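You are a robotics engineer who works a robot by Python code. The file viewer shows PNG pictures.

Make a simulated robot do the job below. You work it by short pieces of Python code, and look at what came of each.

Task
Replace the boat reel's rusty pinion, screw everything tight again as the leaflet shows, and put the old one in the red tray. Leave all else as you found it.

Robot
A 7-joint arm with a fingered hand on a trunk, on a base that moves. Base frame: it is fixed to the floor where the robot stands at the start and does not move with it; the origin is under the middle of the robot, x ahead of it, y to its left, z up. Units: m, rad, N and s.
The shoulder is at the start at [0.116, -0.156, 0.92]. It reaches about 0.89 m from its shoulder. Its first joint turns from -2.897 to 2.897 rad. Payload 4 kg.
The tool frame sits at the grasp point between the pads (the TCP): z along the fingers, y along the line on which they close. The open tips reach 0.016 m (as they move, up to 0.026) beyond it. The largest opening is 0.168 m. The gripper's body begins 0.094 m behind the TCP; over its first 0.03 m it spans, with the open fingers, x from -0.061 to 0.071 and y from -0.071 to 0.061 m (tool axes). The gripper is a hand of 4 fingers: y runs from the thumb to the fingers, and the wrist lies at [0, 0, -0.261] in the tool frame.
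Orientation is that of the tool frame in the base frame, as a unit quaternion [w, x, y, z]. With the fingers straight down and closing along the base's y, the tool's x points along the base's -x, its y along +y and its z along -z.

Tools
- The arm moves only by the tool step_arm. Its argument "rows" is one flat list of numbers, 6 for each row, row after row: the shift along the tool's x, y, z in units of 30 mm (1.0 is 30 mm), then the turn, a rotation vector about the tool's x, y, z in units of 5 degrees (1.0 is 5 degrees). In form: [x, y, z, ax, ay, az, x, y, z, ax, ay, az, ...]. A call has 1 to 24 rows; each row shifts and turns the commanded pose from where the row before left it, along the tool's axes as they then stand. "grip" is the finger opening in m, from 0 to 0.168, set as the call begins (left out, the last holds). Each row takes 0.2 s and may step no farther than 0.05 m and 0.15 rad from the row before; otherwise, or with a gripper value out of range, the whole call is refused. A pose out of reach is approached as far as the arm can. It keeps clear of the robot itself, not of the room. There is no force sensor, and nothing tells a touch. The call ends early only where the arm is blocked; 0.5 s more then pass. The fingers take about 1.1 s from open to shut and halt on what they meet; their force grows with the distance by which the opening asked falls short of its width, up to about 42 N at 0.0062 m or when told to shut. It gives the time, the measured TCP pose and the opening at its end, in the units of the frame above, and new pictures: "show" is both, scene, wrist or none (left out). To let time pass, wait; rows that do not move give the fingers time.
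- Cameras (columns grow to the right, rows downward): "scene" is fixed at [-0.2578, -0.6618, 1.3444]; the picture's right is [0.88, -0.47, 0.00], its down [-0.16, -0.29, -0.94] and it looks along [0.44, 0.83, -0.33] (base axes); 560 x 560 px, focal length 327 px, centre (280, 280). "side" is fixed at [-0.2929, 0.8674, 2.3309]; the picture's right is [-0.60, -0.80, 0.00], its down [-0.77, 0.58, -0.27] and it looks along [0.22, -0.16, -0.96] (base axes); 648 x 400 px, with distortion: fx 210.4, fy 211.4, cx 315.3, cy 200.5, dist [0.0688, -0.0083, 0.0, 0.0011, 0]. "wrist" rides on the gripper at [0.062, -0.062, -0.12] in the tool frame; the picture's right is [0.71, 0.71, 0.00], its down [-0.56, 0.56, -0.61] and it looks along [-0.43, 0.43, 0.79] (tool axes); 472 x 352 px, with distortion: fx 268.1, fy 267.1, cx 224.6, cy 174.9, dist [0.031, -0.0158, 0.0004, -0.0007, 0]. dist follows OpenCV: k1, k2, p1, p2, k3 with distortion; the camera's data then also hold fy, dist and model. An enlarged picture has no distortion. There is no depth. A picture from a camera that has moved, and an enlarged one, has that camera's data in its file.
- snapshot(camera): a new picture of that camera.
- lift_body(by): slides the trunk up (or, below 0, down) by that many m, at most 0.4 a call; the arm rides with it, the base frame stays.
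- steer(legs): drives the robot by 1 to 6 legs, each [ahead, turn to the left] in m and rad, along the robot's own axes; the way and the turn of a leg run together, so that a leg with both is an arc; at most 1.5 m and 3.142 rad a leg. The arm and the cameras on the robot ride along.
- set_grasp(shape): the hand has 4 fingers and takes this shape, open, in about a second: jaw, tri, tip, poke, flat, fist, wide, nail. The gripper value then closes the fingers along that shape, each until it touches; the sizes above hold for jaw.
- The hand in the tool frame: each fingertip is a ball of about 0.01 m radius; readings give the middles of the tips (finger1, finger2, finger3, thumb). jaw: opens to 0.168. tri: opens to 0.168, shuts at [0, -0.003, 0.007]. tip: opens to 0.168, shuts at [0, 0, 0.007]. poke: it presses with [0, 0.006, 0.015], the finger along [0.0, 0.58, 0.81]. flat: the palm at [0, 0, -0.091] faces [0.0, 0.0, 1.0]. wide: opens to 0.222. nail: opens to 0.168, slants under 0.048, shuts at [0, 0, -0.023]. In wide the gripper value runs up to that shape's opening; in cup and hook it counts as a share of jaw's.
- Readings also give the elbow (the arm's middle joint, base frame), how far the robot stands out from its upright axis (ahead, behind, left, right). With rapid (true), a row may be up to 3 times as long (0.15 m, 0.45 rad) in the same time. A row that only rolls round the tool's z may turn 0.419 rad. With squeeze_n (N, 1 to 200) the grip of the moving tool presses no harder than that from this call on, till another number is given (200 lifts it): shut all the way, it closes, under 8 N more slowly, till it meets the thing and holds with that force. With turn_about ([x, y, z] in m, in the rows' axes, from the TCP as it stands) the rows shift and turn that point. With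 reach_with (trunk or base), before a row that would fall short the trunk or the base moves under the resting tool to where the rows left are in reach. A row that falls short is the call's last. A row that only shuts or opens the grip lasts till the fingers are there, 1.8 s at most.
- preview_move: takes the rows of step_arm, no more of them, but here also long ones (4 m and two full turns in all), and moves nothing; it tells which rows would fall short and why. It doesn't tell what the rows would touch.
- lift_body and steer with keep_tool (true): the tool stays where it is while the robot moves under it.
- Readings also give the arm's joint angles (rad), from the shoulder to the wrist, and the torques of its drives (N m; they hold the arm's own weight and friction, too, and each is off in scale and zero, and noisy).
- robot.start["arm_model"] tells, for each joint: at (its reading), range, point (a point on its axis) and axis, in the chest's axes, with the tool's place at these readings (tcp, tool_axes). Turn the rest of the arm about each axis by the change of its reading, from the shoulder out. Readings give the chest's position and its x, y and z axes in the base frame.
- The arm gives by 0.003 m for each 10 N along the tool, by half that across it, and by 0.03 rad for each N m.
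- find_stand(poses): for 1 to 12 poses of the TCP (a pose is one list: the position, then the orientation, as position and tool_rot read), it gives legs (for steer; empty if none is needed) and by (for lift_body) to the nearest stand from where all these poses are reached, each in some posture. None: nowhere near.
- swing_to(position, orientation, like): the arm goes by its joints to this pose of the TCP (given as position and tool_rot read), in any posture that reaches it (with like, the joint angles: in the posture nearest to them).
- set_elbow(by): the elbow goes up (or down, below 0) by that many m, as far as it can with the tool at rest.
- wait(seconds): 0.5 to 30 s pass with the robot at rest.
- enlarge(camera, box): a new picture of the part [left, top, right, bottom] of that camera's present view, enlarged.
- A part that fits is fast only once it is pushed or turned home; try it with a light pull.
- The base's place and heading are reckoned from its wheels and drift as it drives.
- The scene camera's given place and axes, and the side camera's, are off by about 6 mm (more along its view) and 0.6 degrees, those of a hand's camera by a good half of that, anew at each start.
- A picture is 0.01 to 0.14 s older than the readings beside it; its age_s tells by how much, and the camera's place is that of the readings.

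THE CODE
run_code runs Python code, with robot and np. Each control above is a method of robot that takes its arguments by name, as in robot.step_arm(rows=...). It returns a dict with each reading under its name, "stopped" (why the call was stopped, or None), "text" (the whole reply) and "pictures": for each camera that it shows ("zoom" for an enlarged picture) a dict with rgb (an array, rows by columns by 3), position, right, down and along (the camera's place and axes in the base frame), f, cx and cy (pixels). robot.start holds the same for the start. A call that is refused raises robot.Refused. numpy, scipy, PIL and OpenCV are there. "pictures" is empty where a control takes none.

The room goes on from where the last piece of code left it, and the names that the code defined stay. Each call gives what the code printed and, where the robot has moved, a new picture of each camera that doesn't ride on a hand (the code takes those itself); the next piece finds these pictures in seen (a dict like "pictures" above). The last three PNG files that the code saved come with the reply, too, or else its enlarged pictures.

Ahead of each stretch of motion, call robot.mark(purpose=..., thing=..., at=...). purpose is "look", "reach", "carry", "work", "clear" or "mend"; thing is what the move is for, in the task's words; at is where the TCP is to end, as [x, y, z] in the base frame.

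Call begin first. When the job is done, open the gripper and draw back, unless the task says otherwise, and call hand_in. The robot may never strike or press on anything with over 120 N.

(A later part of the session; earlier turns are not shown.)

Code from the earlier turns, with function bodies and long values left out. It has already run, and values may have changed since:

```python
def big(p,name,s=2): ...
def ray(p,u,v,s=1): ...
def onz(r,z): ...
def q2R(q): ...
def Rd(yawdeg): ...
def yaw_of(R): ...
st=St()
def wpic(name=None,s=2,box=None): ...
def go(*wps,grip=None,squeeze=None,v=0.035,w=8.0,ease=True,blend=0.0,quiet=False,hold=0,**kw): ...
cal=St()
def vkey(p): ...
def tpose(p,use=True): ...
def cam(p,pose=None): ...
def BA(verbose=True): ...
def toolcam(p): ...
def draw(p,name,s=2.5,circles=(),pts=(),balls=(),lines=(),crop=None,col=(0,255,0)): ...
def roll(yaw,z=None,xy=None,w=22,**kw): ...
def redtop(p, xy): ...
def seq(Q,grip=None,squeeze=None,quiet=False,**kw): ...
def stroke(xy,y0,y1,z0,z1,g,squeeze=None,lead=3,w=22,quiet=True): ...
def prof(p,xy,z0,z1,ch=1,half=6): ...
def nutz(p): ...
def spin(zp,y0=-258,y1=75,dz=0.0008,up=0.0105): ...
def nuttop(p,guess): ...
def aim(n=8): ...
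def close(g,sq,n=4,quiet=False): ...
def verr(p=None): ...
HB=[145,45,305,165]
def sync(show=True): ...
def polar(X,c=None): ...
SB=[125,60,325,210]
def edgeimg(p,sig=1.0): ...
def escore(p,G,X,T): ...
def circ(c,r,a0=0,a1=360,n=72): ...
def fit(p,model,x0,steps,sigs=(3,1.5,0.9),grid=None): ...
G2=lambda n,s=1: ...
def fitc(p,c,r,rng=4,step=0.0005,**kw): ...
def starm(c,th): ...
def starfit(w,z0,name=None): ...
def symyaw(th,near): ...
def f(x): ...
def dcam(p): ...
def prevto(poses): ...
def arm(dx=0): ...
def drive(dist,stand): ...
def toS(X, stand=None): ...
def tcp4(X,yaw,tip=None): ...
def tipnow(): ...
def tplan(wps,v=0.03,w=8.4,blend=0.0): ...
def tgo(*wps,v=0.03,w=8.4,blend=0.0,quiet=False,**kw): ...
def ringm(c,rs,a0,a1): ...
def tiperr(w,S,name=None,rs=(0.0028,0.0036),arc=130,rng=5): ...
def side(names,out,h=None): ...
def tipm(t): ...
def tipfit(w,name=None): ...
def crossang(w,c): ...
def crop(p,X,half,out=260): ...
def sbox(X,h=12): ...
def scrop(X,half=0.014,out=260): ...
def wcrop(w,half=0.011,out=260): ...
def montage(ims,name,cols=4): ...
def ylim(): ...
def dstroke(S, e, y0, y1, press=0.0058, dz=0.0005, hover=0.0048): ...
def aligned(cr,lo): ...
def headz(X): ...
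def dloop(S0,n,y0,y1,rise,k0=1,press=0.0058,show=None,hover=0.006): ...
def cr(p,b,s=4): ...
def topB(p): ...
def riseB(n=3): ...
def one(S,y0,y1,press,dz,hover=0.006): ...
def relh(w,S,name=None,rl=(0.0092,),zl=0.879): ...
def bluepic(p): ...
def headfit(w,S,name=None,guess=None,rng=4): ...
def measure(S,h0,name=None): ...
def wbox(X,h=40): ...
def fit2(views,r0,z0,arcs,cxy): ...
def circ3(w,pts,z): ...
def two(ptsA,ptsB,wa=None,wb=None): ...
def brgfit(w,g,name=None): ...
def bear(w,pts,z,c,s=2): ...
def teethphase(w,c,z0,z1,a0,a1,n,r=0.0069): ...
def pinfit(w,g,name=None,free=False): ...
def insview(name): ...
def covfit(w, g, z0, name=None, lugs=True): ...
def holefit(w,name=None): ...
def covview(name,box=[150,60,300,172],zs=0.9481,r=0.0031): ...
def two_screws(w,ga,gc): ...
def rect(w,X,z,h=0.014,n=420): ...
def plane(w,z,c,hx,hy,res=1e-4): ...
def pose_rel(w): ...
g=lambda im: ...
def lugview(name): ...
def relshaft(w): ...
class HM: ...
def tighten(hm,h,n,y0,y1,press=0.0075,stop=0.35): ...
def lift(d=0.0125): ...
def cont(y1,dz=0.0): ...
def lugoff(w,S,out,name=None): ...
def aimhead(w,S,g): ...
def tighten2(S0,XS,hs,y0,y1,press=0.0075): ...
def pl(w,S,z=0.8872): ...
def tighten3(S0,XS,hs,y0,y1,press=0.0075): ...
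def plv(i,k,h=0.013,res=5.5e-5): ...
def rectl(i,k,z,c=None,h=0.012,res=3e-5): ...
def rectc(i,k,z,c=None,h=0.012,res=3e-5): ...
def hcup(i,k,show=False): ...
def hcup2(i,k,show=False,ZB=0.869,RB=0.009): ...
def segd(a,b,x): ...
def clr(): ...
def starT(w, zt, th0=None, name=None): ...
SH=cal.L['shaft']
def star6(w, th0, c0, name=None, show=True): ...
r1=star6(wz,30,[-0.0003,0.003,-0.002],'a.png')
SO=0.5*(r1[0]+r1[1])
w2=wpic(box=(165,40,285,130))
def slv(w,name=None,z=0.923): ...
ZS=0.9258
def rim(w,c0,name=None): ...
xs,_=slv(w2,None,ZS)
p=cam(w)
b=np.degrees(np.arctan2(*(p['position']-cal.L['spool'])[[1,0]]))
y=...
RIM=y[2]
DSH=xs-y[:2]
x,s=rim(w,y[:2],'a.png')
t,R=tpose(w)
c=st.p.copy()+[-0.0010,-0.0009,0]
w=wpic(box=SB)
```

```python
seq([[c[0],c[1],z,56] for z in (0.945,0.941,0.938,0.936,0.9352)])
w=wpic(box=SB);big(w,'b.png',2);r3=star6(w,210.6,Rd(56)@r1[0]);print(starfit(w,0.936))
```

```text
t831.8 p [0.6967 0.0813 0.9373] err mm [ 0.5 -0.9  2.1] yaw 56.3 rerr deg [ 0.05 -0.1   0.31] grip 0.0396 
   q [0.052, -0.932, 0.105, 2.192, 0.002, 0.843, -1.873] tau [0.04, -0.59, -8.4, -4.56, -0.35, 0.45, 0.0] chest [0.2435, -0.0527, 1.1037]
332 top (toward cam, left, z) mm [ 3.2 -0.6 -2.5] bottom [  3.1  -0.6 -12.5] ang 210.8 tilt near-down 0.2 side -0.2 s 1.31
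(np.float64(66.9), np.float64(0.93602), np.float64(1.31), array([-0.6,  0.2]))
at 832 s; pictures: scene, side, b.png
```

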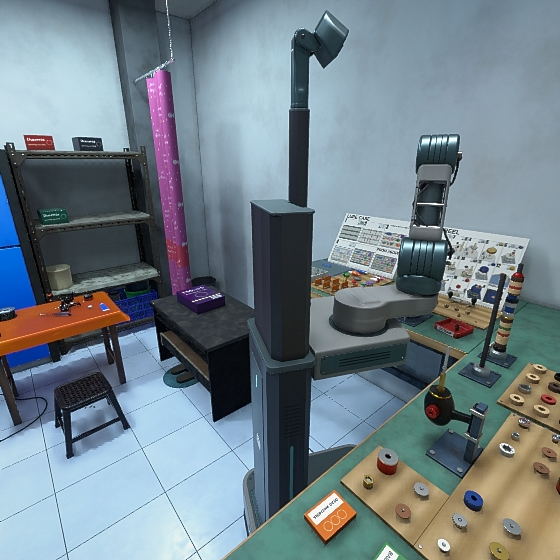

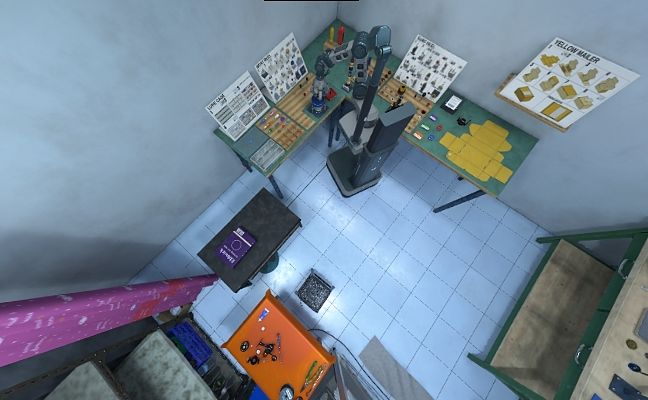

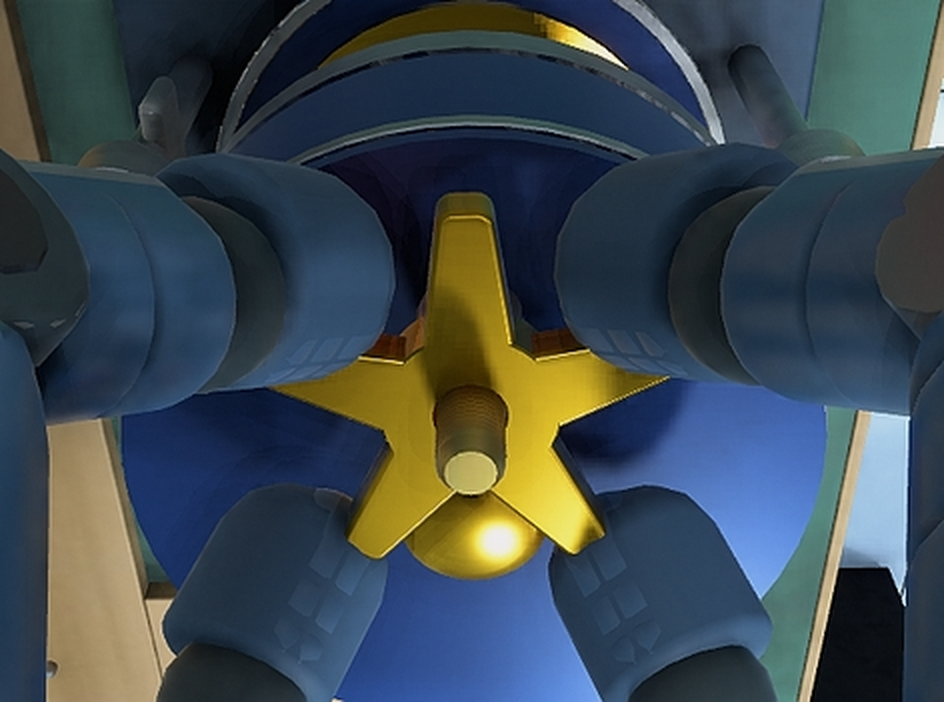

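```python
AS=toS(SH);print(AS)
robot.mark(purpose='work',thing='star drag',at=[float(AS[0]),float(AS[1]),0.940])
a=np.r_[st.p,st.yaw];b=np.array([AS[0],AS[1],0.9412,70.])
seq([a+[0,0,0.001,0],a+[0,0,0.0015,0],(a+b)/2+[0,0,0.001,0],b,np.r_[b[:3],86],np.r_[b[:3],94]],0.064)
w=wpic(box=SB);print(starfit(w,0.936,'a.png'),ylim());t,R=tpose(w);print(t)
```

```text
[0.6966 0.078  0.948 ]
t833.6 p [0.697  0.0775 0.9412] err mm [ 0.4 -0.5  0. ] yaw 94.3 rerr deg [-0.33  0.15  0.3 ] grip 0.0649 
   q [0.12, -1.011, 0.119, 2.159, 0.003, 0.867, -2.529] tau [0.81, 0.34, -9.49, -6.41, -0.03, -0.05, 0.01] chest [0.2434, -0.0525, 1.1037]
(np.float64(66.7), np.float64(0.93607), np.float64(1.55), array([-0.6,  0.3])) (np.float64(-245.9931556306305), np.float64(124.02298846485513))
[0.6979 0.0771 0.9409]
at 834 s; pictures: scene, side, a.png
```

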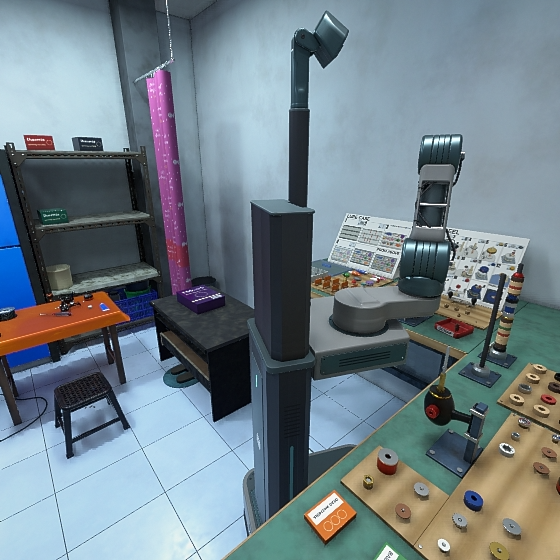

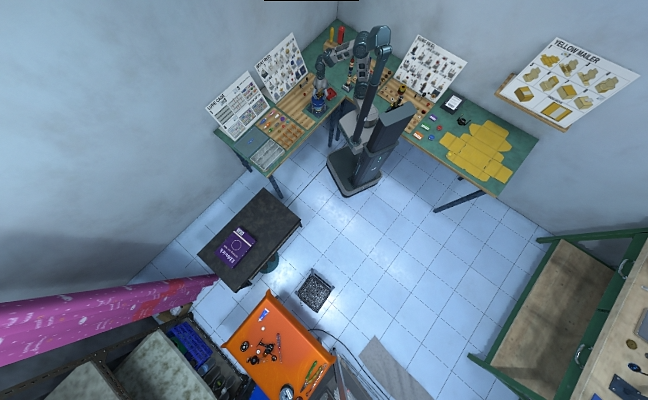

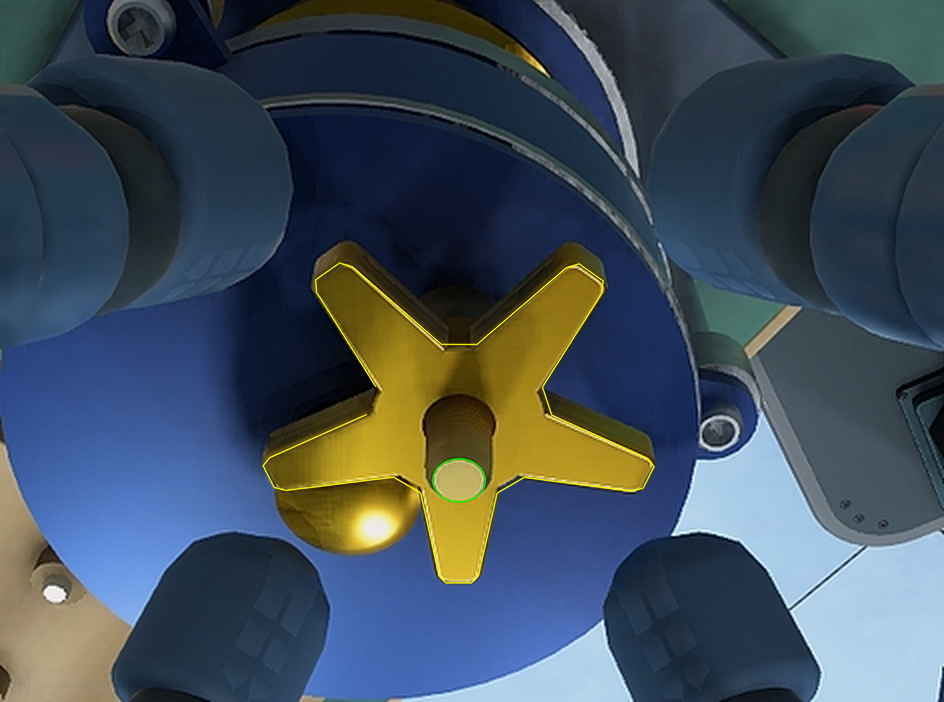

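```python
AXY=AS[:2]+[0.0003,0.0002]
def sstroke(y0,y1,z0,z1,sq=8,name=None,zg=0.935):
    stroke(AXY,y0,y1,z0,z1,0.0,sq,lead=4);e=np.array(st.r['position'])-st.p;ye=((yaw_of(q2R(st.r['tool_rot']))-y1)+180)%360-180
    w=wpic(box=SB);f=starfit(w,zg,name);print('end: err',np.round(e*1e3,1),'yawerr %.1f'%ye,'tau7',st.r['joint torques'][6],'grip',st.r['grip_width'],f,st.r.get('stopped'));return f
def sback(th,near=94,z=0.9408,name=None,zg=0.935):
    y=symyaw(th,near);c=np.r_[st.p,st.yaw];Q=[c+[0,0,2e-5,0],c-[0,0,2e-5,0],np.r_[c[:2],z,c[3]]]
    n=int(np.ceil(abs(y-c[3])/23.3))+1;wt=np.ones(n);wt[0]=wt[-1]=0.5;Q+=[np.r_[c[:2],z,c[3]+(y-c[3])*a] for a in np.cumsum(wt)/wt.sum()]
    seq(Q,0.064,quiet=True);w=wpic(box=SB);f=starfit(w,zg,name);print('back at %.0f'%y,f,np.round((np.array(st.r['position'])-st.p)*1e3,1));return f
f=sstroke(94,-230,0.9410,0.9393,name='a.png')
```

```text
end: err [-2.4 -0.2 -0.5] yawerr 0.5 tau7 0.03 grip 0.0429 (np.float64(33.7), np.float64(0.93526), np.float64(1.06), array([-0.1, -0.8])) None
at 839 s; pictures: scene, side, a.png
```

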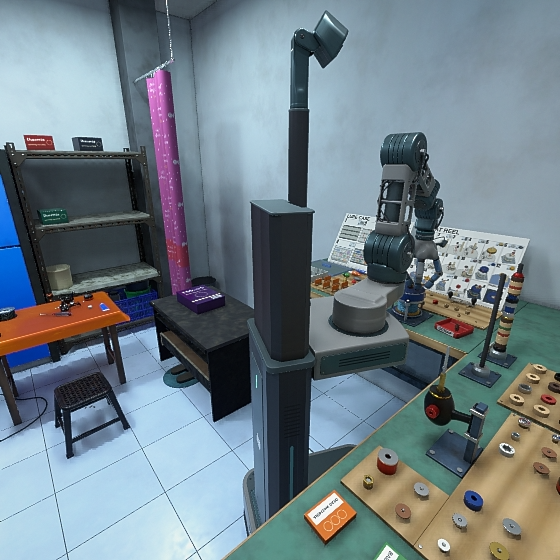

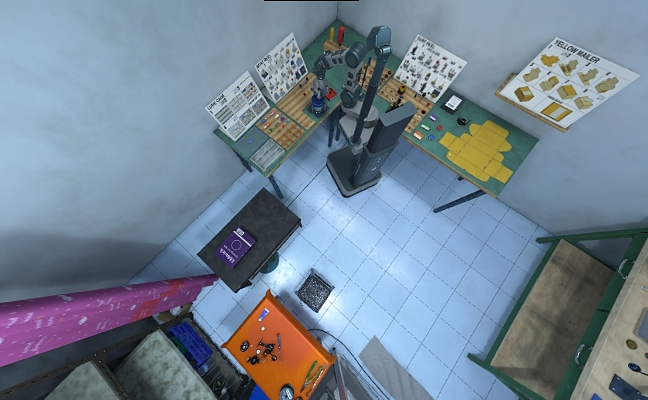

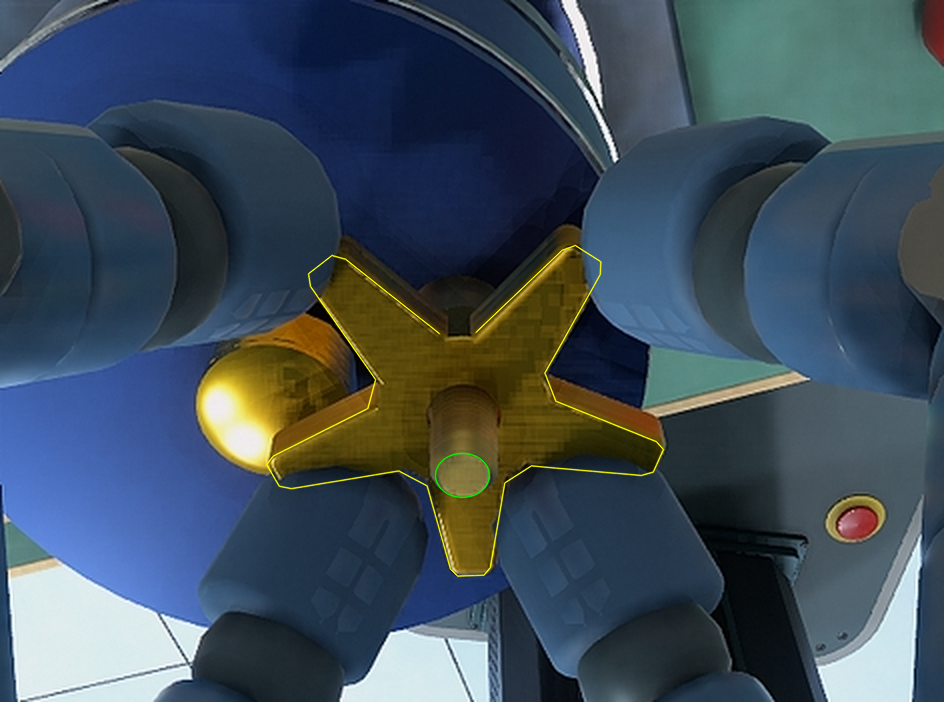

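```python
f=sback(f[0],94,0.9405,zg=f[1]);y0=st.yaw
f=sstroke(y0,-230,0.9405,0.9395,zg=f[1]-0.0009)
f=sback(f[0],92,0.9402,zg=f[1]);y0=st.yaw
f=sstroke(y0,-230,0.9402,0.9394,zg=f[1]-0.0009,name='a.png')
```

```text
back at 97 (np.float64(34.2), np.float64(0.93526), np.float64(1.6), array([-1. , -0.4])) [ 1.7 -0.5  0.2]
end: err [ 2.9 -0.2 -0.2] yawerr 0.1 tau7 0.08 grip 0.0354 (np.float64(67.9), np.float64(0.93435), np.float64(0.99), array([-0. , -0.2])) None
back at 95 (np.float64(68.0), np.float64(0.93426), np.float64(1.57), array([-1.2, -0.9])) [ 1.2  0.6 -0.4]
end: err [ 0.7 -0.2  0.2] yawerr -0.3 tau7 0.03 grip 0.0461 (np.float64(32.8), np.float64(0.93356), np.float64(1.17), array([-0.1,  0.1])) None
at 860 s; pictures: scene, side, a.png
```

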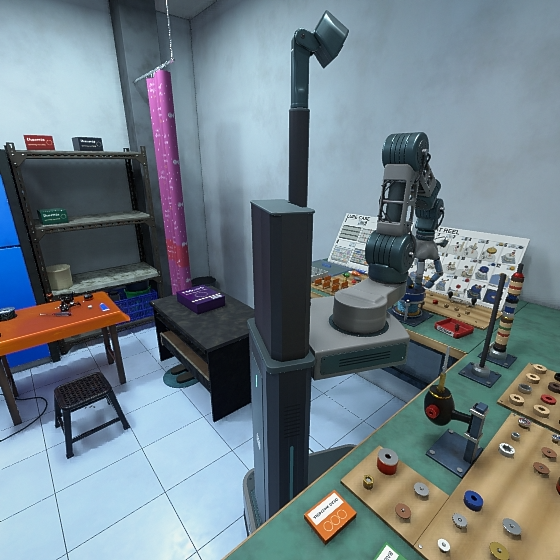

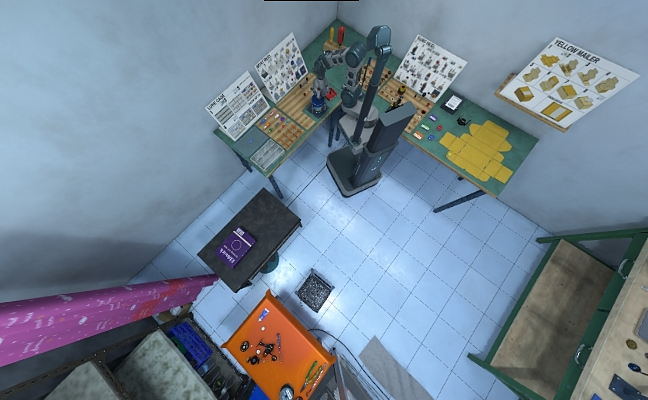

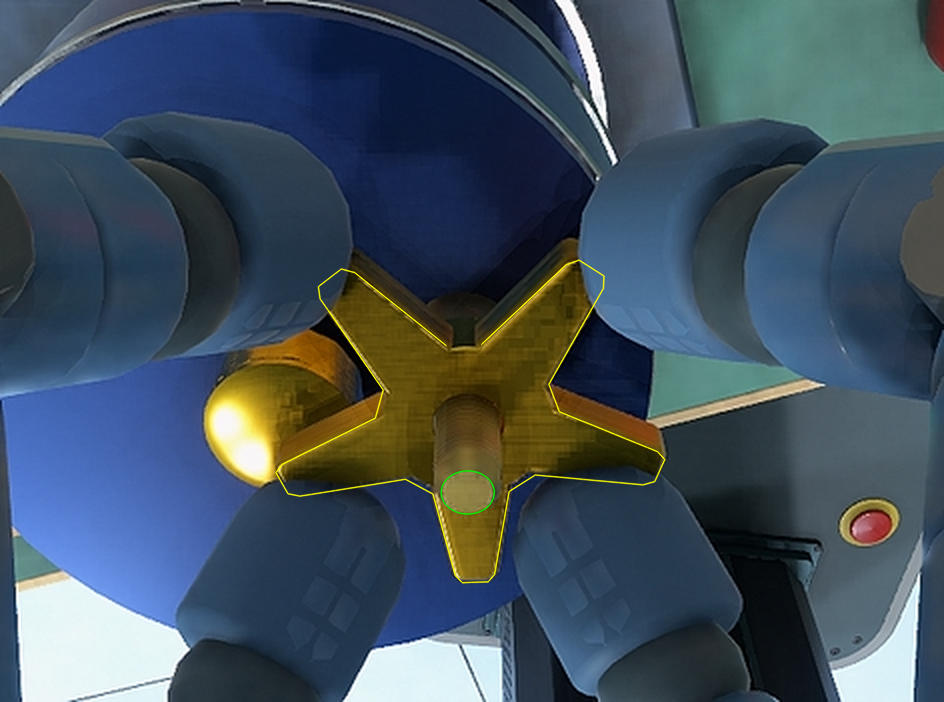

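```python
f=sback(f[0],-12,0.9400,zg=f[1]);y0=st.yaw;th0=f[0]
f=sstroke(y0,y0-85,0.9400,0.9396,zg=f[1]-0.0002,name='a.png')
def lag(f): return (f[0]-(th0+st.yaw-y0)+36)%72-36
print('lag',lag(f))
def sturn(d,name=None):
    c=np.r_[st.p,st.yaw];m=max(2,int(np.ceil(abs(d)/10)));seq([c+[0,0,0,d*(i+1)/m] for i in range(m)],quiet=True)
    ye=((yaw_of(q2R(st.r['tool_rot']))-st.yaw)+180)%360-180;w=wpic(box=SB);f=starfit(w,0.9332,name)
    print('yaw %.0f'%st.yaw,'yawerr %.1f'%ye,'tau7',st.r['joint torques'][6],'grip',st.r['grip_width'],f,'lag %.1f'%lag(f));return f
for i in range(5):
    if lag(f)>5 or abs(st.r['joint torques'][6])>0.25: break
    f=sturn(-20,'a.png')
```

```text
back at -12 (np.float64(33.7), np.float64(0.93346), np.float64(1.36), array([-0.7, -0.6])) [ 1.   0.4 -1.7]
end: err [-1.4 -0.3 -1.5] yawerr 0.1 tau7 0.09 grip 0.0437 (np.float64(15.8), np.float64(0.9325), np.float64(1.1), array([-0.1, -0. ])) None
lag -4.900000000000006
yaw -117 yawerr 0.4 tau7 0.23 grip 0.0458 (np.float64(69.2), np.float64(0.9326), np.float64(1.1), array([0.5, 0.2])) lag -3.5
yaw -137 yawerr 0.5 tau7 0.44 grip 0.0458 (np.float64(63.6), np.float64(0.9331), np.float64(0.9), array([-0.1,  1.6])) lag 10.9
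at 869 s; pictures: scene, side, a.png
```

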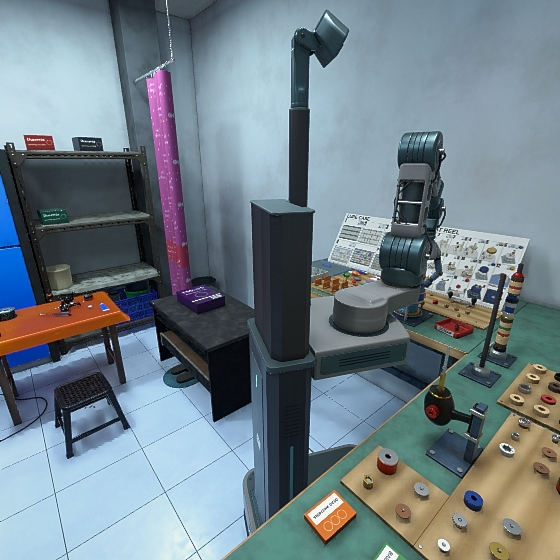

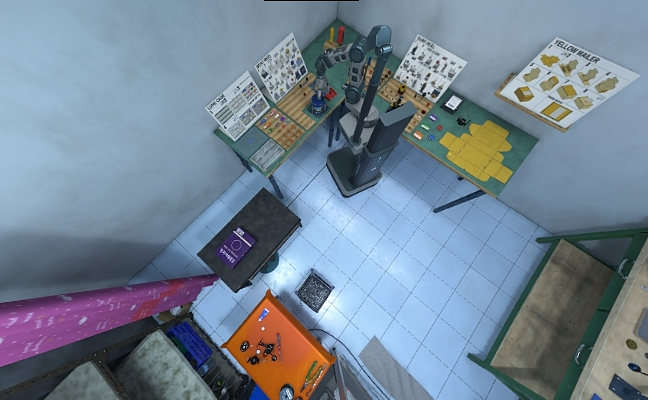

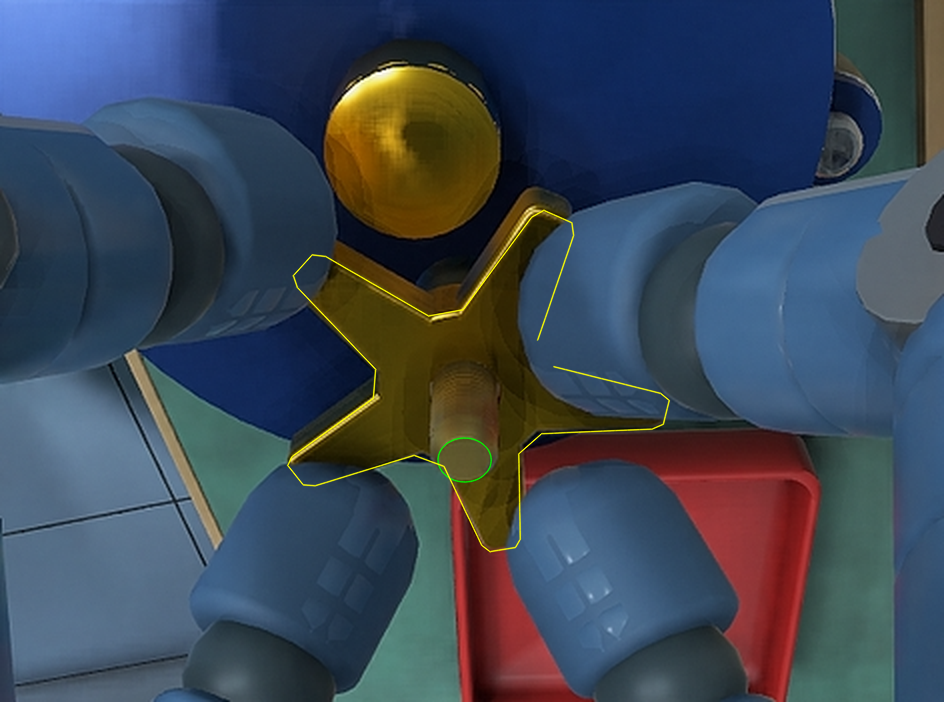

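```python
robot.mark(purpose='clear',thing='star drag',at=[float(AXY[0]),float(AXY[1]),0.975])
c=np.r_[st.p,st.yaw];seq([c+[0,0,0,3],c+[0,0,0.0005,6],c+[0,0,0.002,8],c+[0,0,0.005,9]],0.062,quiet=True)
w=wpic(box=SB);print(starfit(w,0.9331,'a.png'))
print([(i,round(yaw_of(p['cR'])),np.round(p['cp'],4).tolist(),p['box']) for i,p in enumerate(st.W[:45]) if i>20])
```

```text
(np.float64(64.6), np.float64(0.93253), np.float64(1.16), array([-0.1,  1.6]))
[(21, -28, [0.6983, 0.0777, 0.9548], [145, 75, 305, 195]), (22, -108, [0.6983, 0.0777, 0.9515], [145, 75, 305, 195]), (23, -108, [0.6983, 0.0777, 0.9515], [145, 75, 305, 195]), (24, -44, [0.6983, 0.0777, 0.9515], [145, 75, 305, 195]), (25, -43, [0.6983, 0.0777, 0.9522], [145, 75, 305, 195]), (26, -33, [0.6983, 0.0777, 0.9551], [145, 75, 305, 195]), (27, 102, [0.6983, 0.0777, 0.9635], [145, 75, 305, 195]), (28, 75, [0.6983, 0.0777, 0.967], [145, 75, 305, 195]), (29, 75, [0.6976, 0.0779, 0.98], [145, 75, 305, 195]), (30, 57, [0.6983, 0.0777, 0.972], [145, 75, 305, 195]), (31, 57, [0.6983, 0.0777, 0.9552], [145, 75, 305, 195]), (32, 60, [0.6983, 0.0777, 0.961], [145, 75, 305, 195]), (33, -33, [0.866, 0.116, 0.885], None), (34, -33, [0.866, 0.116, 0.885], [130, 0, 330, 150]), (35, -33, [0.866, 0.116, 0.8275], [145, 75, 305, 195]), (36, -33, [0.866, 0.116, 0.845], [145, 75, 305, 195]), (37, 57, [0.689, 0.1209, 0.99], [145, 20, 305, 140]), (38, 57, [0.6893, 0.1223, 0.9625], [145, 45, 305, 165]), (39, 57, [0.689, 0.1211, 0.9618], [145, 45, 305, 165]), (40, 57, [0.689, 0.1211, 0.97], [145, 45, 305, 165]), (41, 57, [0.938, 0.1036, 0.8696], [125, 0, 325, 150]), (42, 57, [0.938, 0.104, 0.8434], [145, 45, 305, 165]), (43, -168, [0.6982, 0.078, 0.986], [145, 35, 305, 155]), (44, 111, [0.6983, 0.0779, 0.9395], [125, 60, 325, 210])]
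at 870 s; pictures: scene, side, a.png
```

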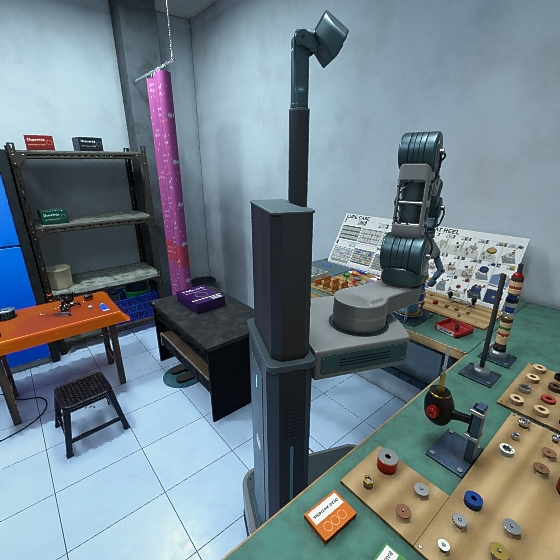

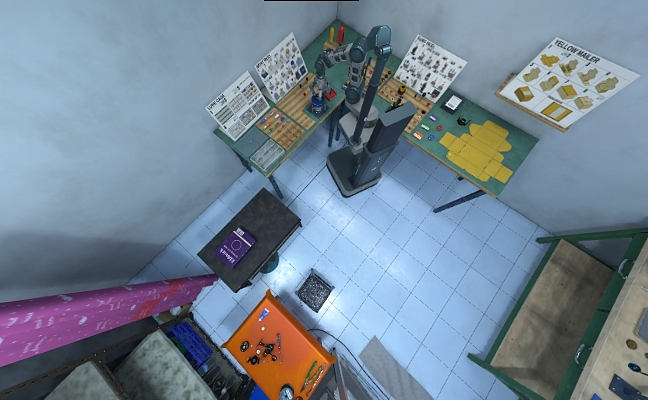

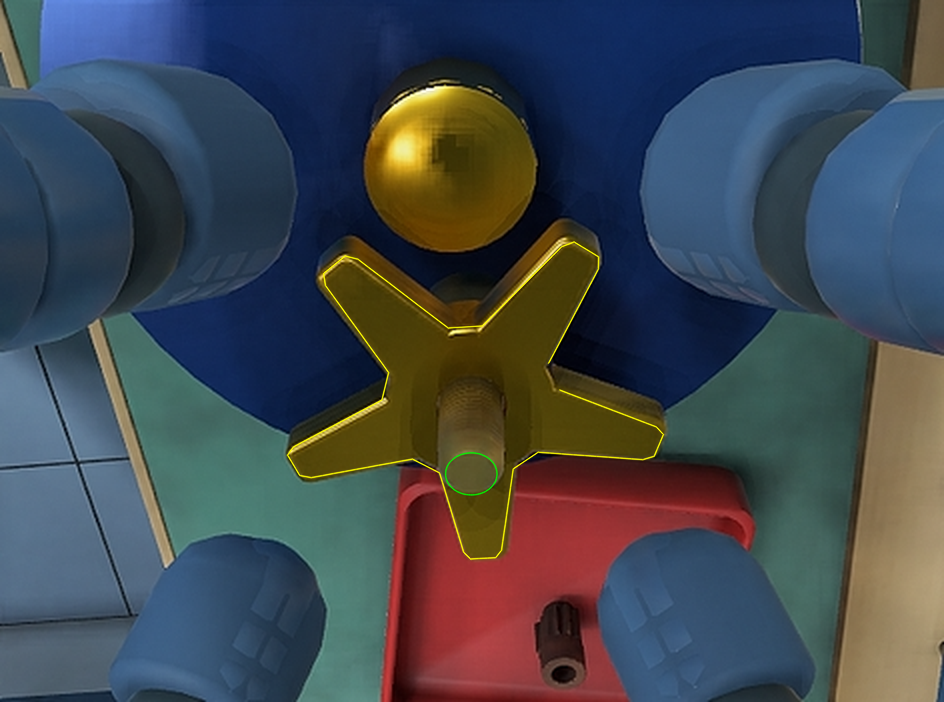

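```python
KP=toS(np.array([0.9384,0.1036,0.848]));print(KP)
robot.mark(purpose='reach',thing='handle',at=[float(KP[0]),float(KP[1]),0.8437])
c=st.p.copy()
go((c[0],c[1],0.975,-112),(0.79,0.088,0.975,-55),(0.90,0.101,0.925,15),(KP[0]+0.001,KP[1],0.89,49),(KP[0]+0.001,KP[1],0.872,57),blend=0.015,w=8.4,v=0.03)
w=wpic(box=(125,0,325,150));big(w,'a.png',2);big(st.W[41],'b.png',2);big(st.W[42],'c.png',2)
```

```text
[0.9367 0.1052 0.848 ]
t875.4 p [0.939  0.1057 0.8708] err mm [ 1.3  0.5 -1.2] yaw 57.1 rerr deg [0.15 0.21 0.13] grip 0.0633 
   q [-0.091, -0.487, 0.962, 1.065, -0.003, 1.121, -2.185] tau [1.08, -0.49, -18.81, -6.74, 0.05, -0.12, 0.06] chest [0.244, -0.0521, 1.1054]
at 875 s; pictures: scene, side, a.png, b.png, c.png
```

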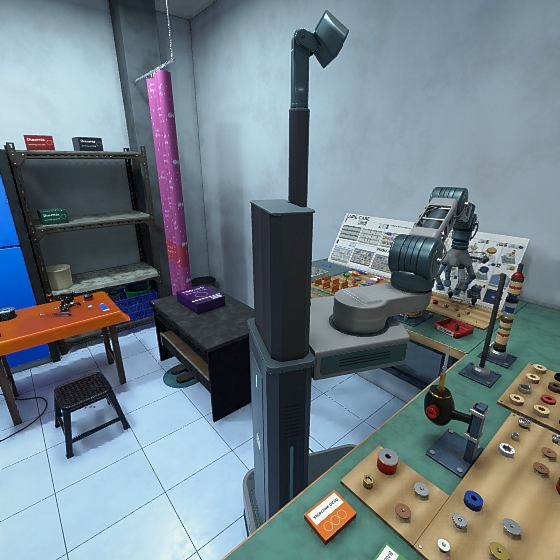

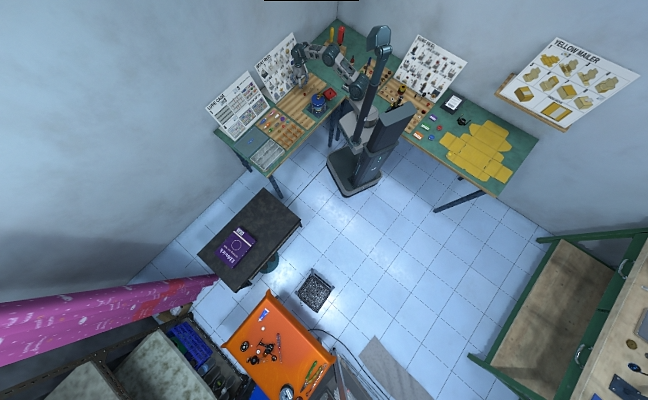

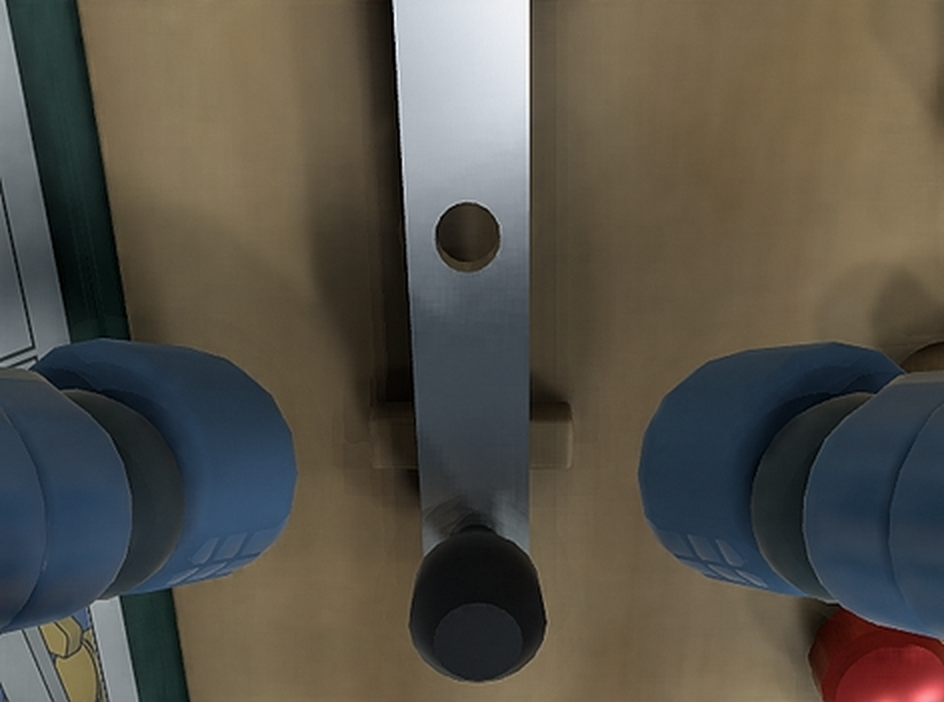

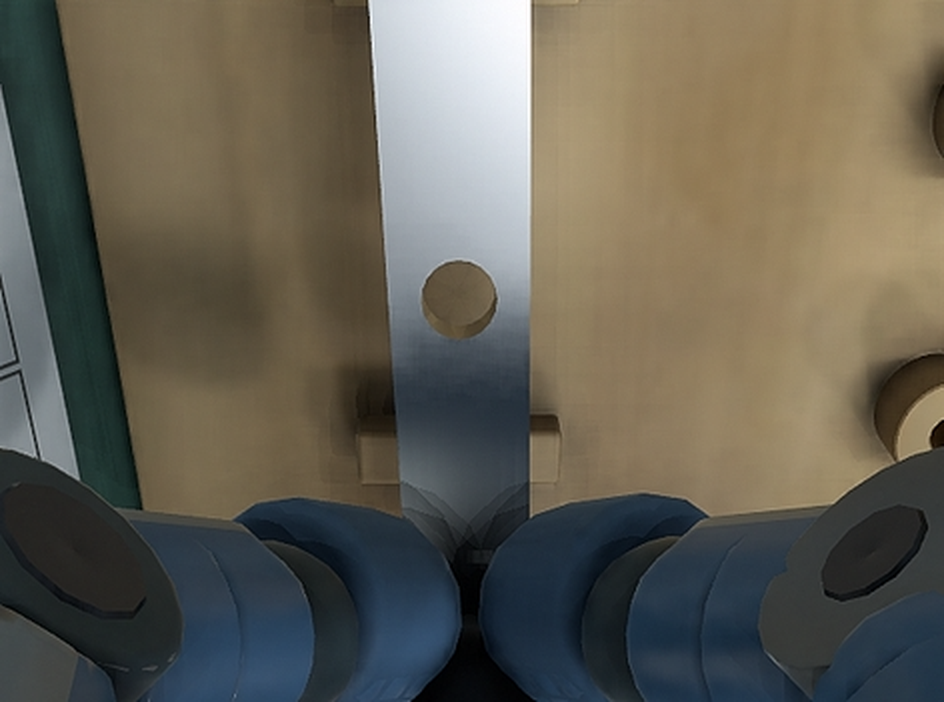

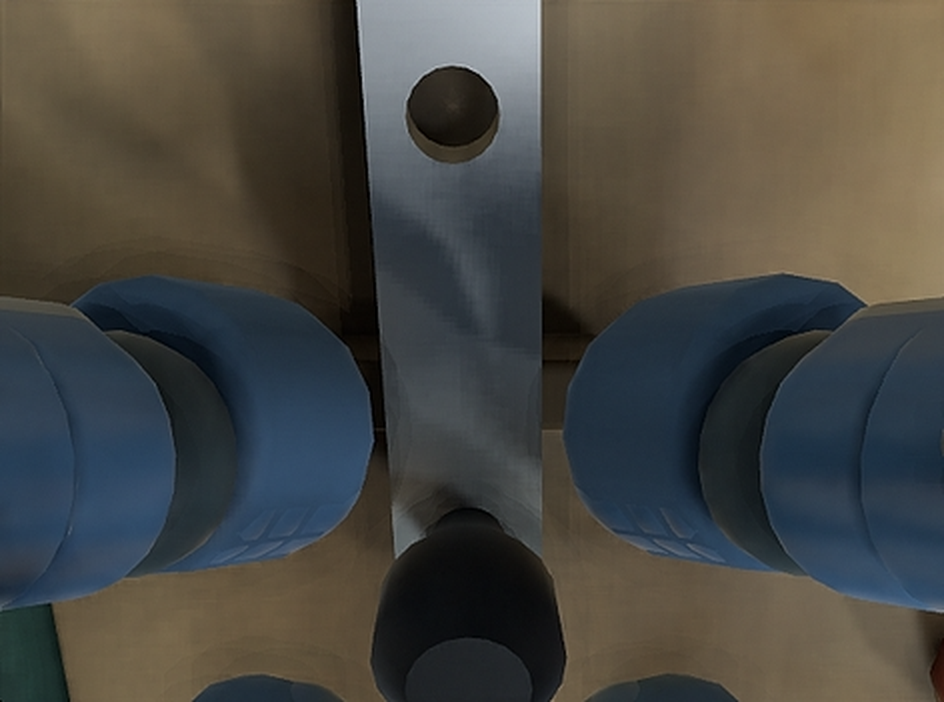

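```python
def hfit(w,zb,g,name=None,free=False):
    p=cam(w);t,R=tpose(w)
    if free:
        x,s=fit(p,lambda y:circ(y,0.0042),np.r_[g,zb],[3e-4,3e-4,1e-3],grid=[(a,b,0) for a in range(-6,7) for b in range(-6,7)],sigs=(2,1.2,0.8))
    else:
        x,s=fit(p,lambda y:circ(np.r_[y,zb],0.0042),g,[3e-4,3e-4],grid=G2(6),sigs=(2,1.2,0.8));x=np.r_[x,zb]
    if name: draw(p,name,2,circles=[(x,0.0042)])
    return x,s,x-t
p=cam(w);t,R=tpose(w);k=onz(ray(p,478,640,2),0.8475);hh=onz(ray(p,468,237,2),0.8195);print('knob',np.round((k-t)*1e3,1),'hole',np.round((hh-t)*1e3,1),np.linalg.norm((k-hh)[:2]),hfit(w,0.8195,hh[:2],free=True))
p=cam(st.W[42]);t4,R=tpose(st.W[42]);k4=onz(ray(p,469,692,2),0.8475);h4=onz(ray(p,453,114,2),0.8195);print('knob',np.round((k4-t4)*1e3,1),'hole',np.round((h4-t4)*1e3,1),hfit(st.W[42],0.8195,h4[:2],free=True))
for i in (38,39,40):
    t4,R=tpose(st.W[i]);print(i,t4,hfit(st.W[i],0.938 if i<40 else t4[2]-0.0235,t4[:2]+[0.009,-0.043],free=True))
```

```text
knob [ -1.8   1.  -23.7] hole [  8.7 -42.7 -51.7] 0.04487741046076864 (array([0.949 , 0.0606, 0.8242]), np.float64(1.8390898593005889), array([ 0.0091, -0.0437, -0.047 ]))
knob [-0.8  2.4  3.9] hole [ 10.1 -42.2 -24.1] (array([0.9476, 0.0609, 0.8241]), np.float64(1.8153401438001155), array([ 0.0104, -0.0433, -0.0195]))
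38 [0.6892 0.1235 0.9608] (array([0.699 , 0.0771, 0.9424]), np.float64(1.5009381564189082), array([ 0.0098, -0.0464, -0.0184]))
39 [0.6879 0.1208 0.9613] (array([0.6991, 0.0737, 0.9567]), np.float64(1.3804023575151076), array([ 0.0112, -0.0471, -0.0046]))
40 [0.6885 0.1218 0.9693] (array([0.6988, 0.0782, 0.95  ]), np.float64(2.3943467279173345), array([ 0.0103, -0.0436, -0.0192]))
at 875 s; pictures: none, as the robot has not moved
```

```python
c=st.p.copy()+[-0.0012,0.0010,0]
go((c[0],c[1],0.858,57),(c[0],c[1],0.8445,57),grip=0.034,v=0.01)
w=wpic(box=HB);big(w,'a.png',2);t,R=tpose(w)
def hfit(w,zb,g,name=None,free=False,r=0.00433):
    p=cam(w);t,R=tpose(w)
    if free: x,s=fit(p,lambda y:circ(y,r),np.r_[g,zb],[3e-4,3e-4,1e-3],grid=[(a,b,0) for a in range(-8,9) for b in range(-8,9)],sigs=(2,1.2,0.8))
    else:
        x,s=fit(p,lambda y:circ(np.r_[y,zb],r),g,[3e-4,3e-4],grid=G2(8),sigs=(2,1.2,0.8));x=np.r_[x,zb]
    if name: draw(p,name,2,circles=[(x,r)])
    print('hole',x,'s %.2f'%s,'rel',np.round((x-t)*1e3,1));return x-t
d=hfit(w,0.8195,t[:2]+[0.0105,-0.0437],free=True)
```

```text
t876.6 p [0.9377 0.1068 0.8436] err mm [ 1.2  0.6 -0.9] yaw 57.0 rerr deg [ 0.09  0.31 -0.03] grip 0.0357 
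   q [-0.091, -0.492, 1.007, 1.079, -0.003, 1.059, -2.18] tau [0.97, -0.43, -18.78, -6.35, 0.07, -0.1, 0.05] chest [0.2438, -0.0521, 1.1054]
hole [0.948  0.0619 0.8193] s 1.92 rel [  9.5 -43.8 -24.2]
at 877 s; pictures: scene, side, a.png
```

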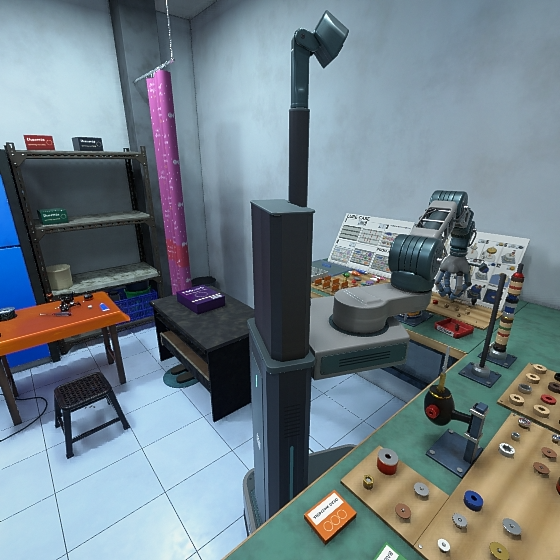

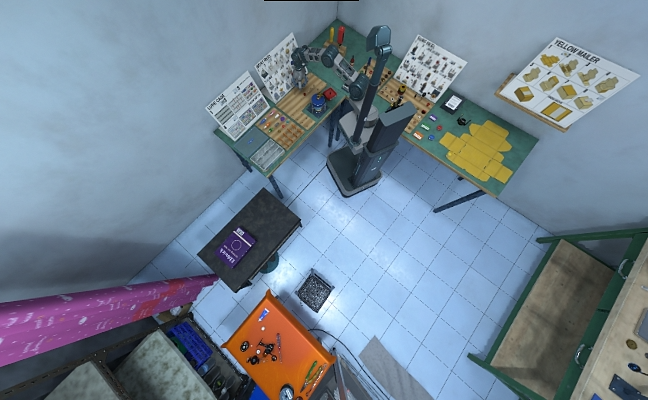

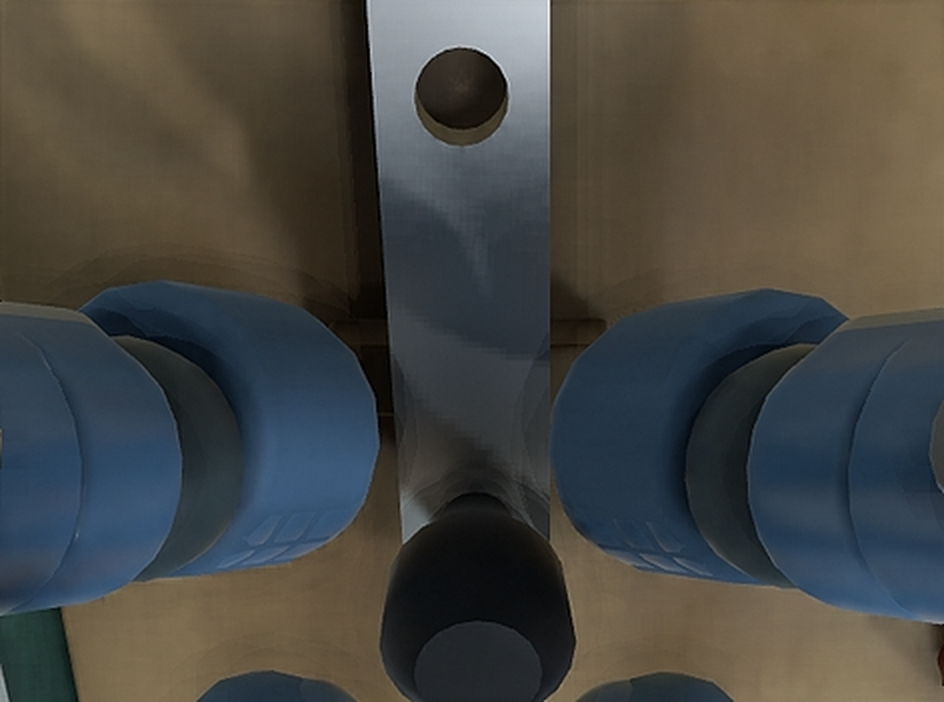

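```python
close(0.006,16,n=3,quiet=True);print(st.r['grip_width'],st.r['fingertips'])
K1=np.r_[SH[:2]-d[:2],0.962];print(K1)
robot.mark(purpose='carry',thing='handle',at=[float(a) for a in toS(K1)])
c=st.p.copy();go((c[0],c[1],0.868,57),v=0.012,quiet=True)
w=wpic(box=HB);t,R=tpose(w);d=hfit(w,t[2]-0.0235,t[:2]+d[:2],'a.png',free=True);print(st.r['grip_width'])
```

```text
0.0173 [[0.0154, -0.0004, 0.0064], [0.0003, 0.0158, 0.0055], [-0.0161, -0.0002, 0.0061], [-0.0006, -0.0151, 0.0049]]
[0.6886 0.1217 0.962 ]
hole [0.9475 0.0627 0.843 ] s 1.48 rel [  9.4 -41.9 -22.4]
0.0173
at 879 s; pictures: scene, side, a.png
```

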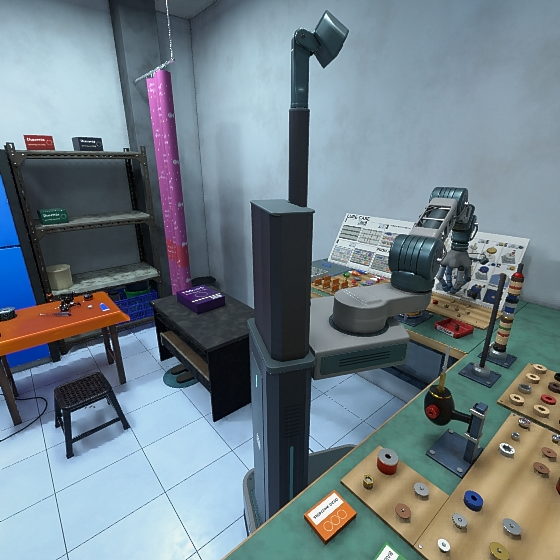

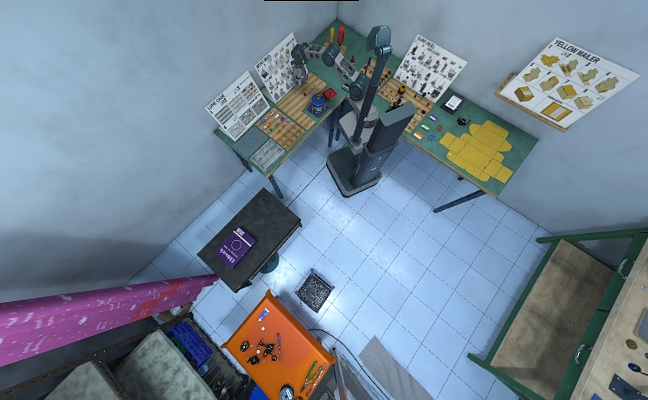

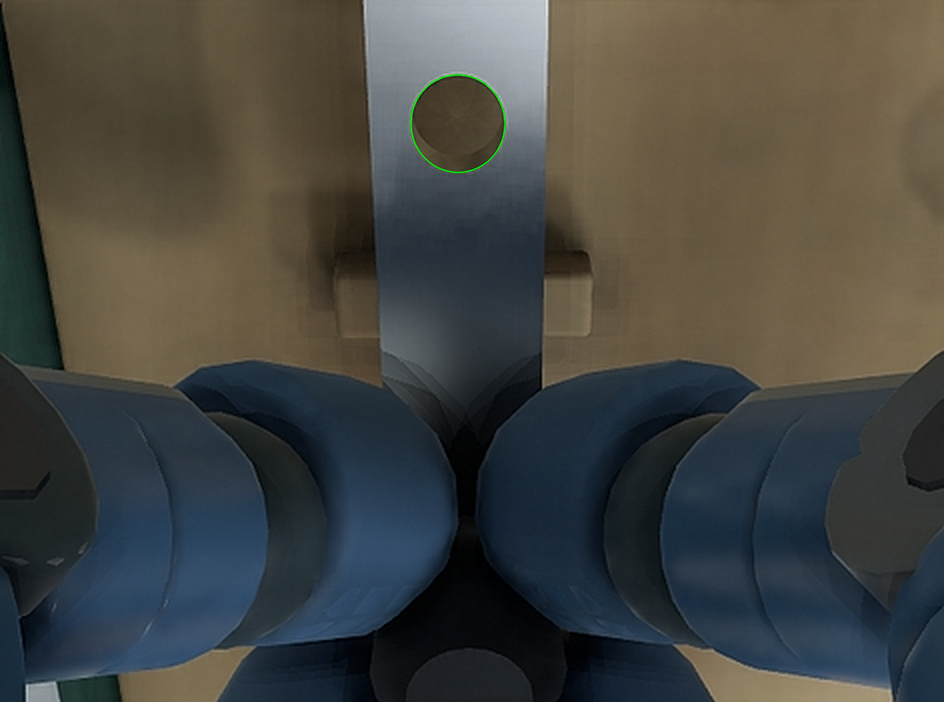

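```python
AS=toS(SH);T=np.r_[AS[:2]-d[:2],0.984,57];print(T)
go((0.925,0.107,0.92,57),(0.80,0.114,0.998,57),(T[0]+0.012,T[1],0.998,57),(T[0]+0.0005,T[1],0.990,57),T,blend=0.012,v=0.03)
w=wpic(box=(175,30,275,105));t,R=tpose(w);d=hfit(w,t[2]-0.0228,t[:2]+d[:2],free=True);p=cam(w);draw(p,'a.png',2,circles=[(t+d,0.00433),(SH,0.0031,(255,0,0))])
```

```text
[ 0.6871  0.1199  0.984  57.    ]
t881.7 p [0.6861 0.1219 0.9837] err mm [-1.   2.  -0.3] yaw 57.4 rerr deg [-0.31  0.09  0.39] grip 0.0172 
   q [0.051, -1.045, 0.079, 2.04, 0.007, 1.026, -1.784] tau [0.83, -0.16, -9.86, -6.64, -0.05, 0.04, 0.02] chest [0.2438, -0.0523, 1.1054]
hole [0.6973 0.0795 0.9616] s 1.32 rel [  9.8 -41.8 -22.3]
at 882 s; pictures: scene, side, a.png
```

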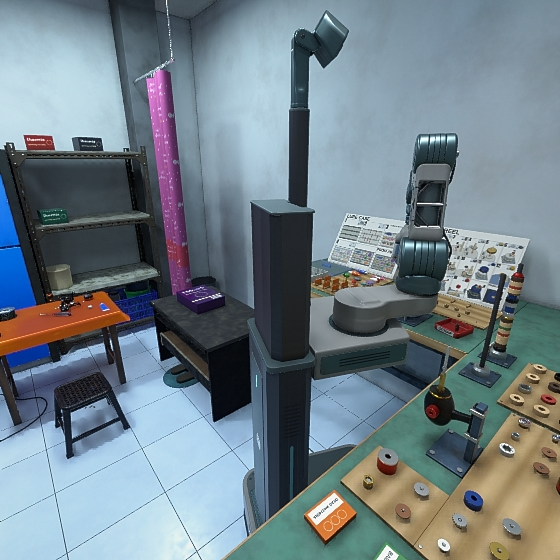

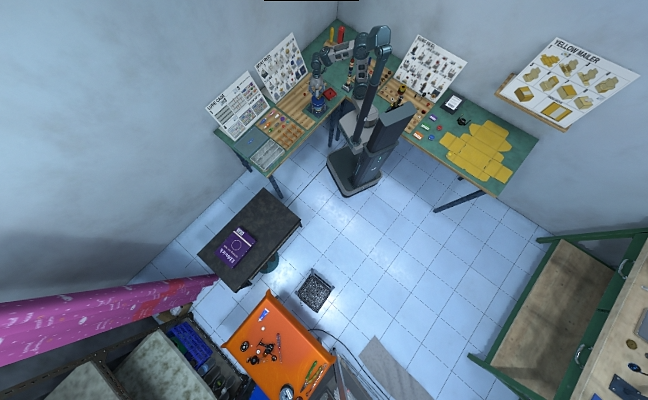

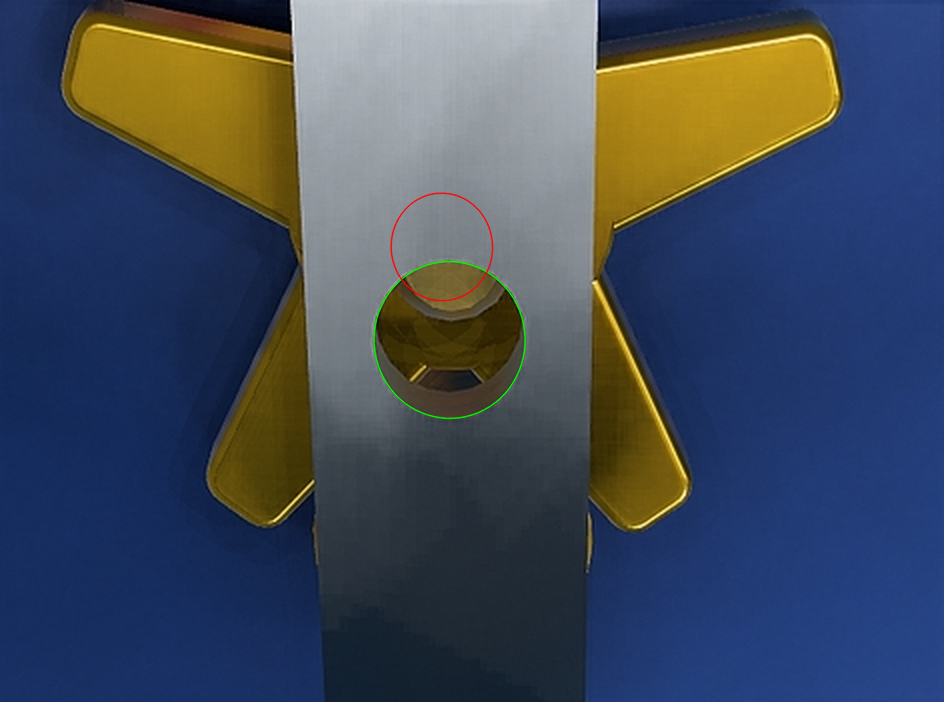

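```python
s_=onz(ray(p,452,257.5,2),0.948);e=s_-(t+d);print(np.round(e*1e3,1))
assert np.hypot(*e[:2])<0.003
c=st.p.copy()+np.r_[e[:2]*0.8,0]
seq([[c[0],c[1],z,57] for z in (0.982,0.979,0.976,0.9735,0.9715)])
w=wpic(box=(175,30,275,105));t,R=tpose(w);d=hfit(w,t[2]-0.0228,t[:2]+d[:2],'a.png',free=True)
```

```text
[  0.1  -1.1 -13.6]
t883.1 p [0.6867 0.1205 0.9706] err mm [-0.5  1.5 -0.9] yaw 57.4 rerr deg [-0.47  0.14  0.39] grip 0.0172 
   q [0.052, -1.049, 0.099, 2.065, 0.009, 0.981, -1.784] tau [0.41, -0.15, -8.94, -5.52, 0.25, 0.12, -0.02] chest [0.2437, -0.0521, 1.1055]
hole [0.6976 0.0783 0.95  ] s 1.61 rel [  9.8 -42.2 -20.8]
at 883 s; pictures: scene, side, a.png
```

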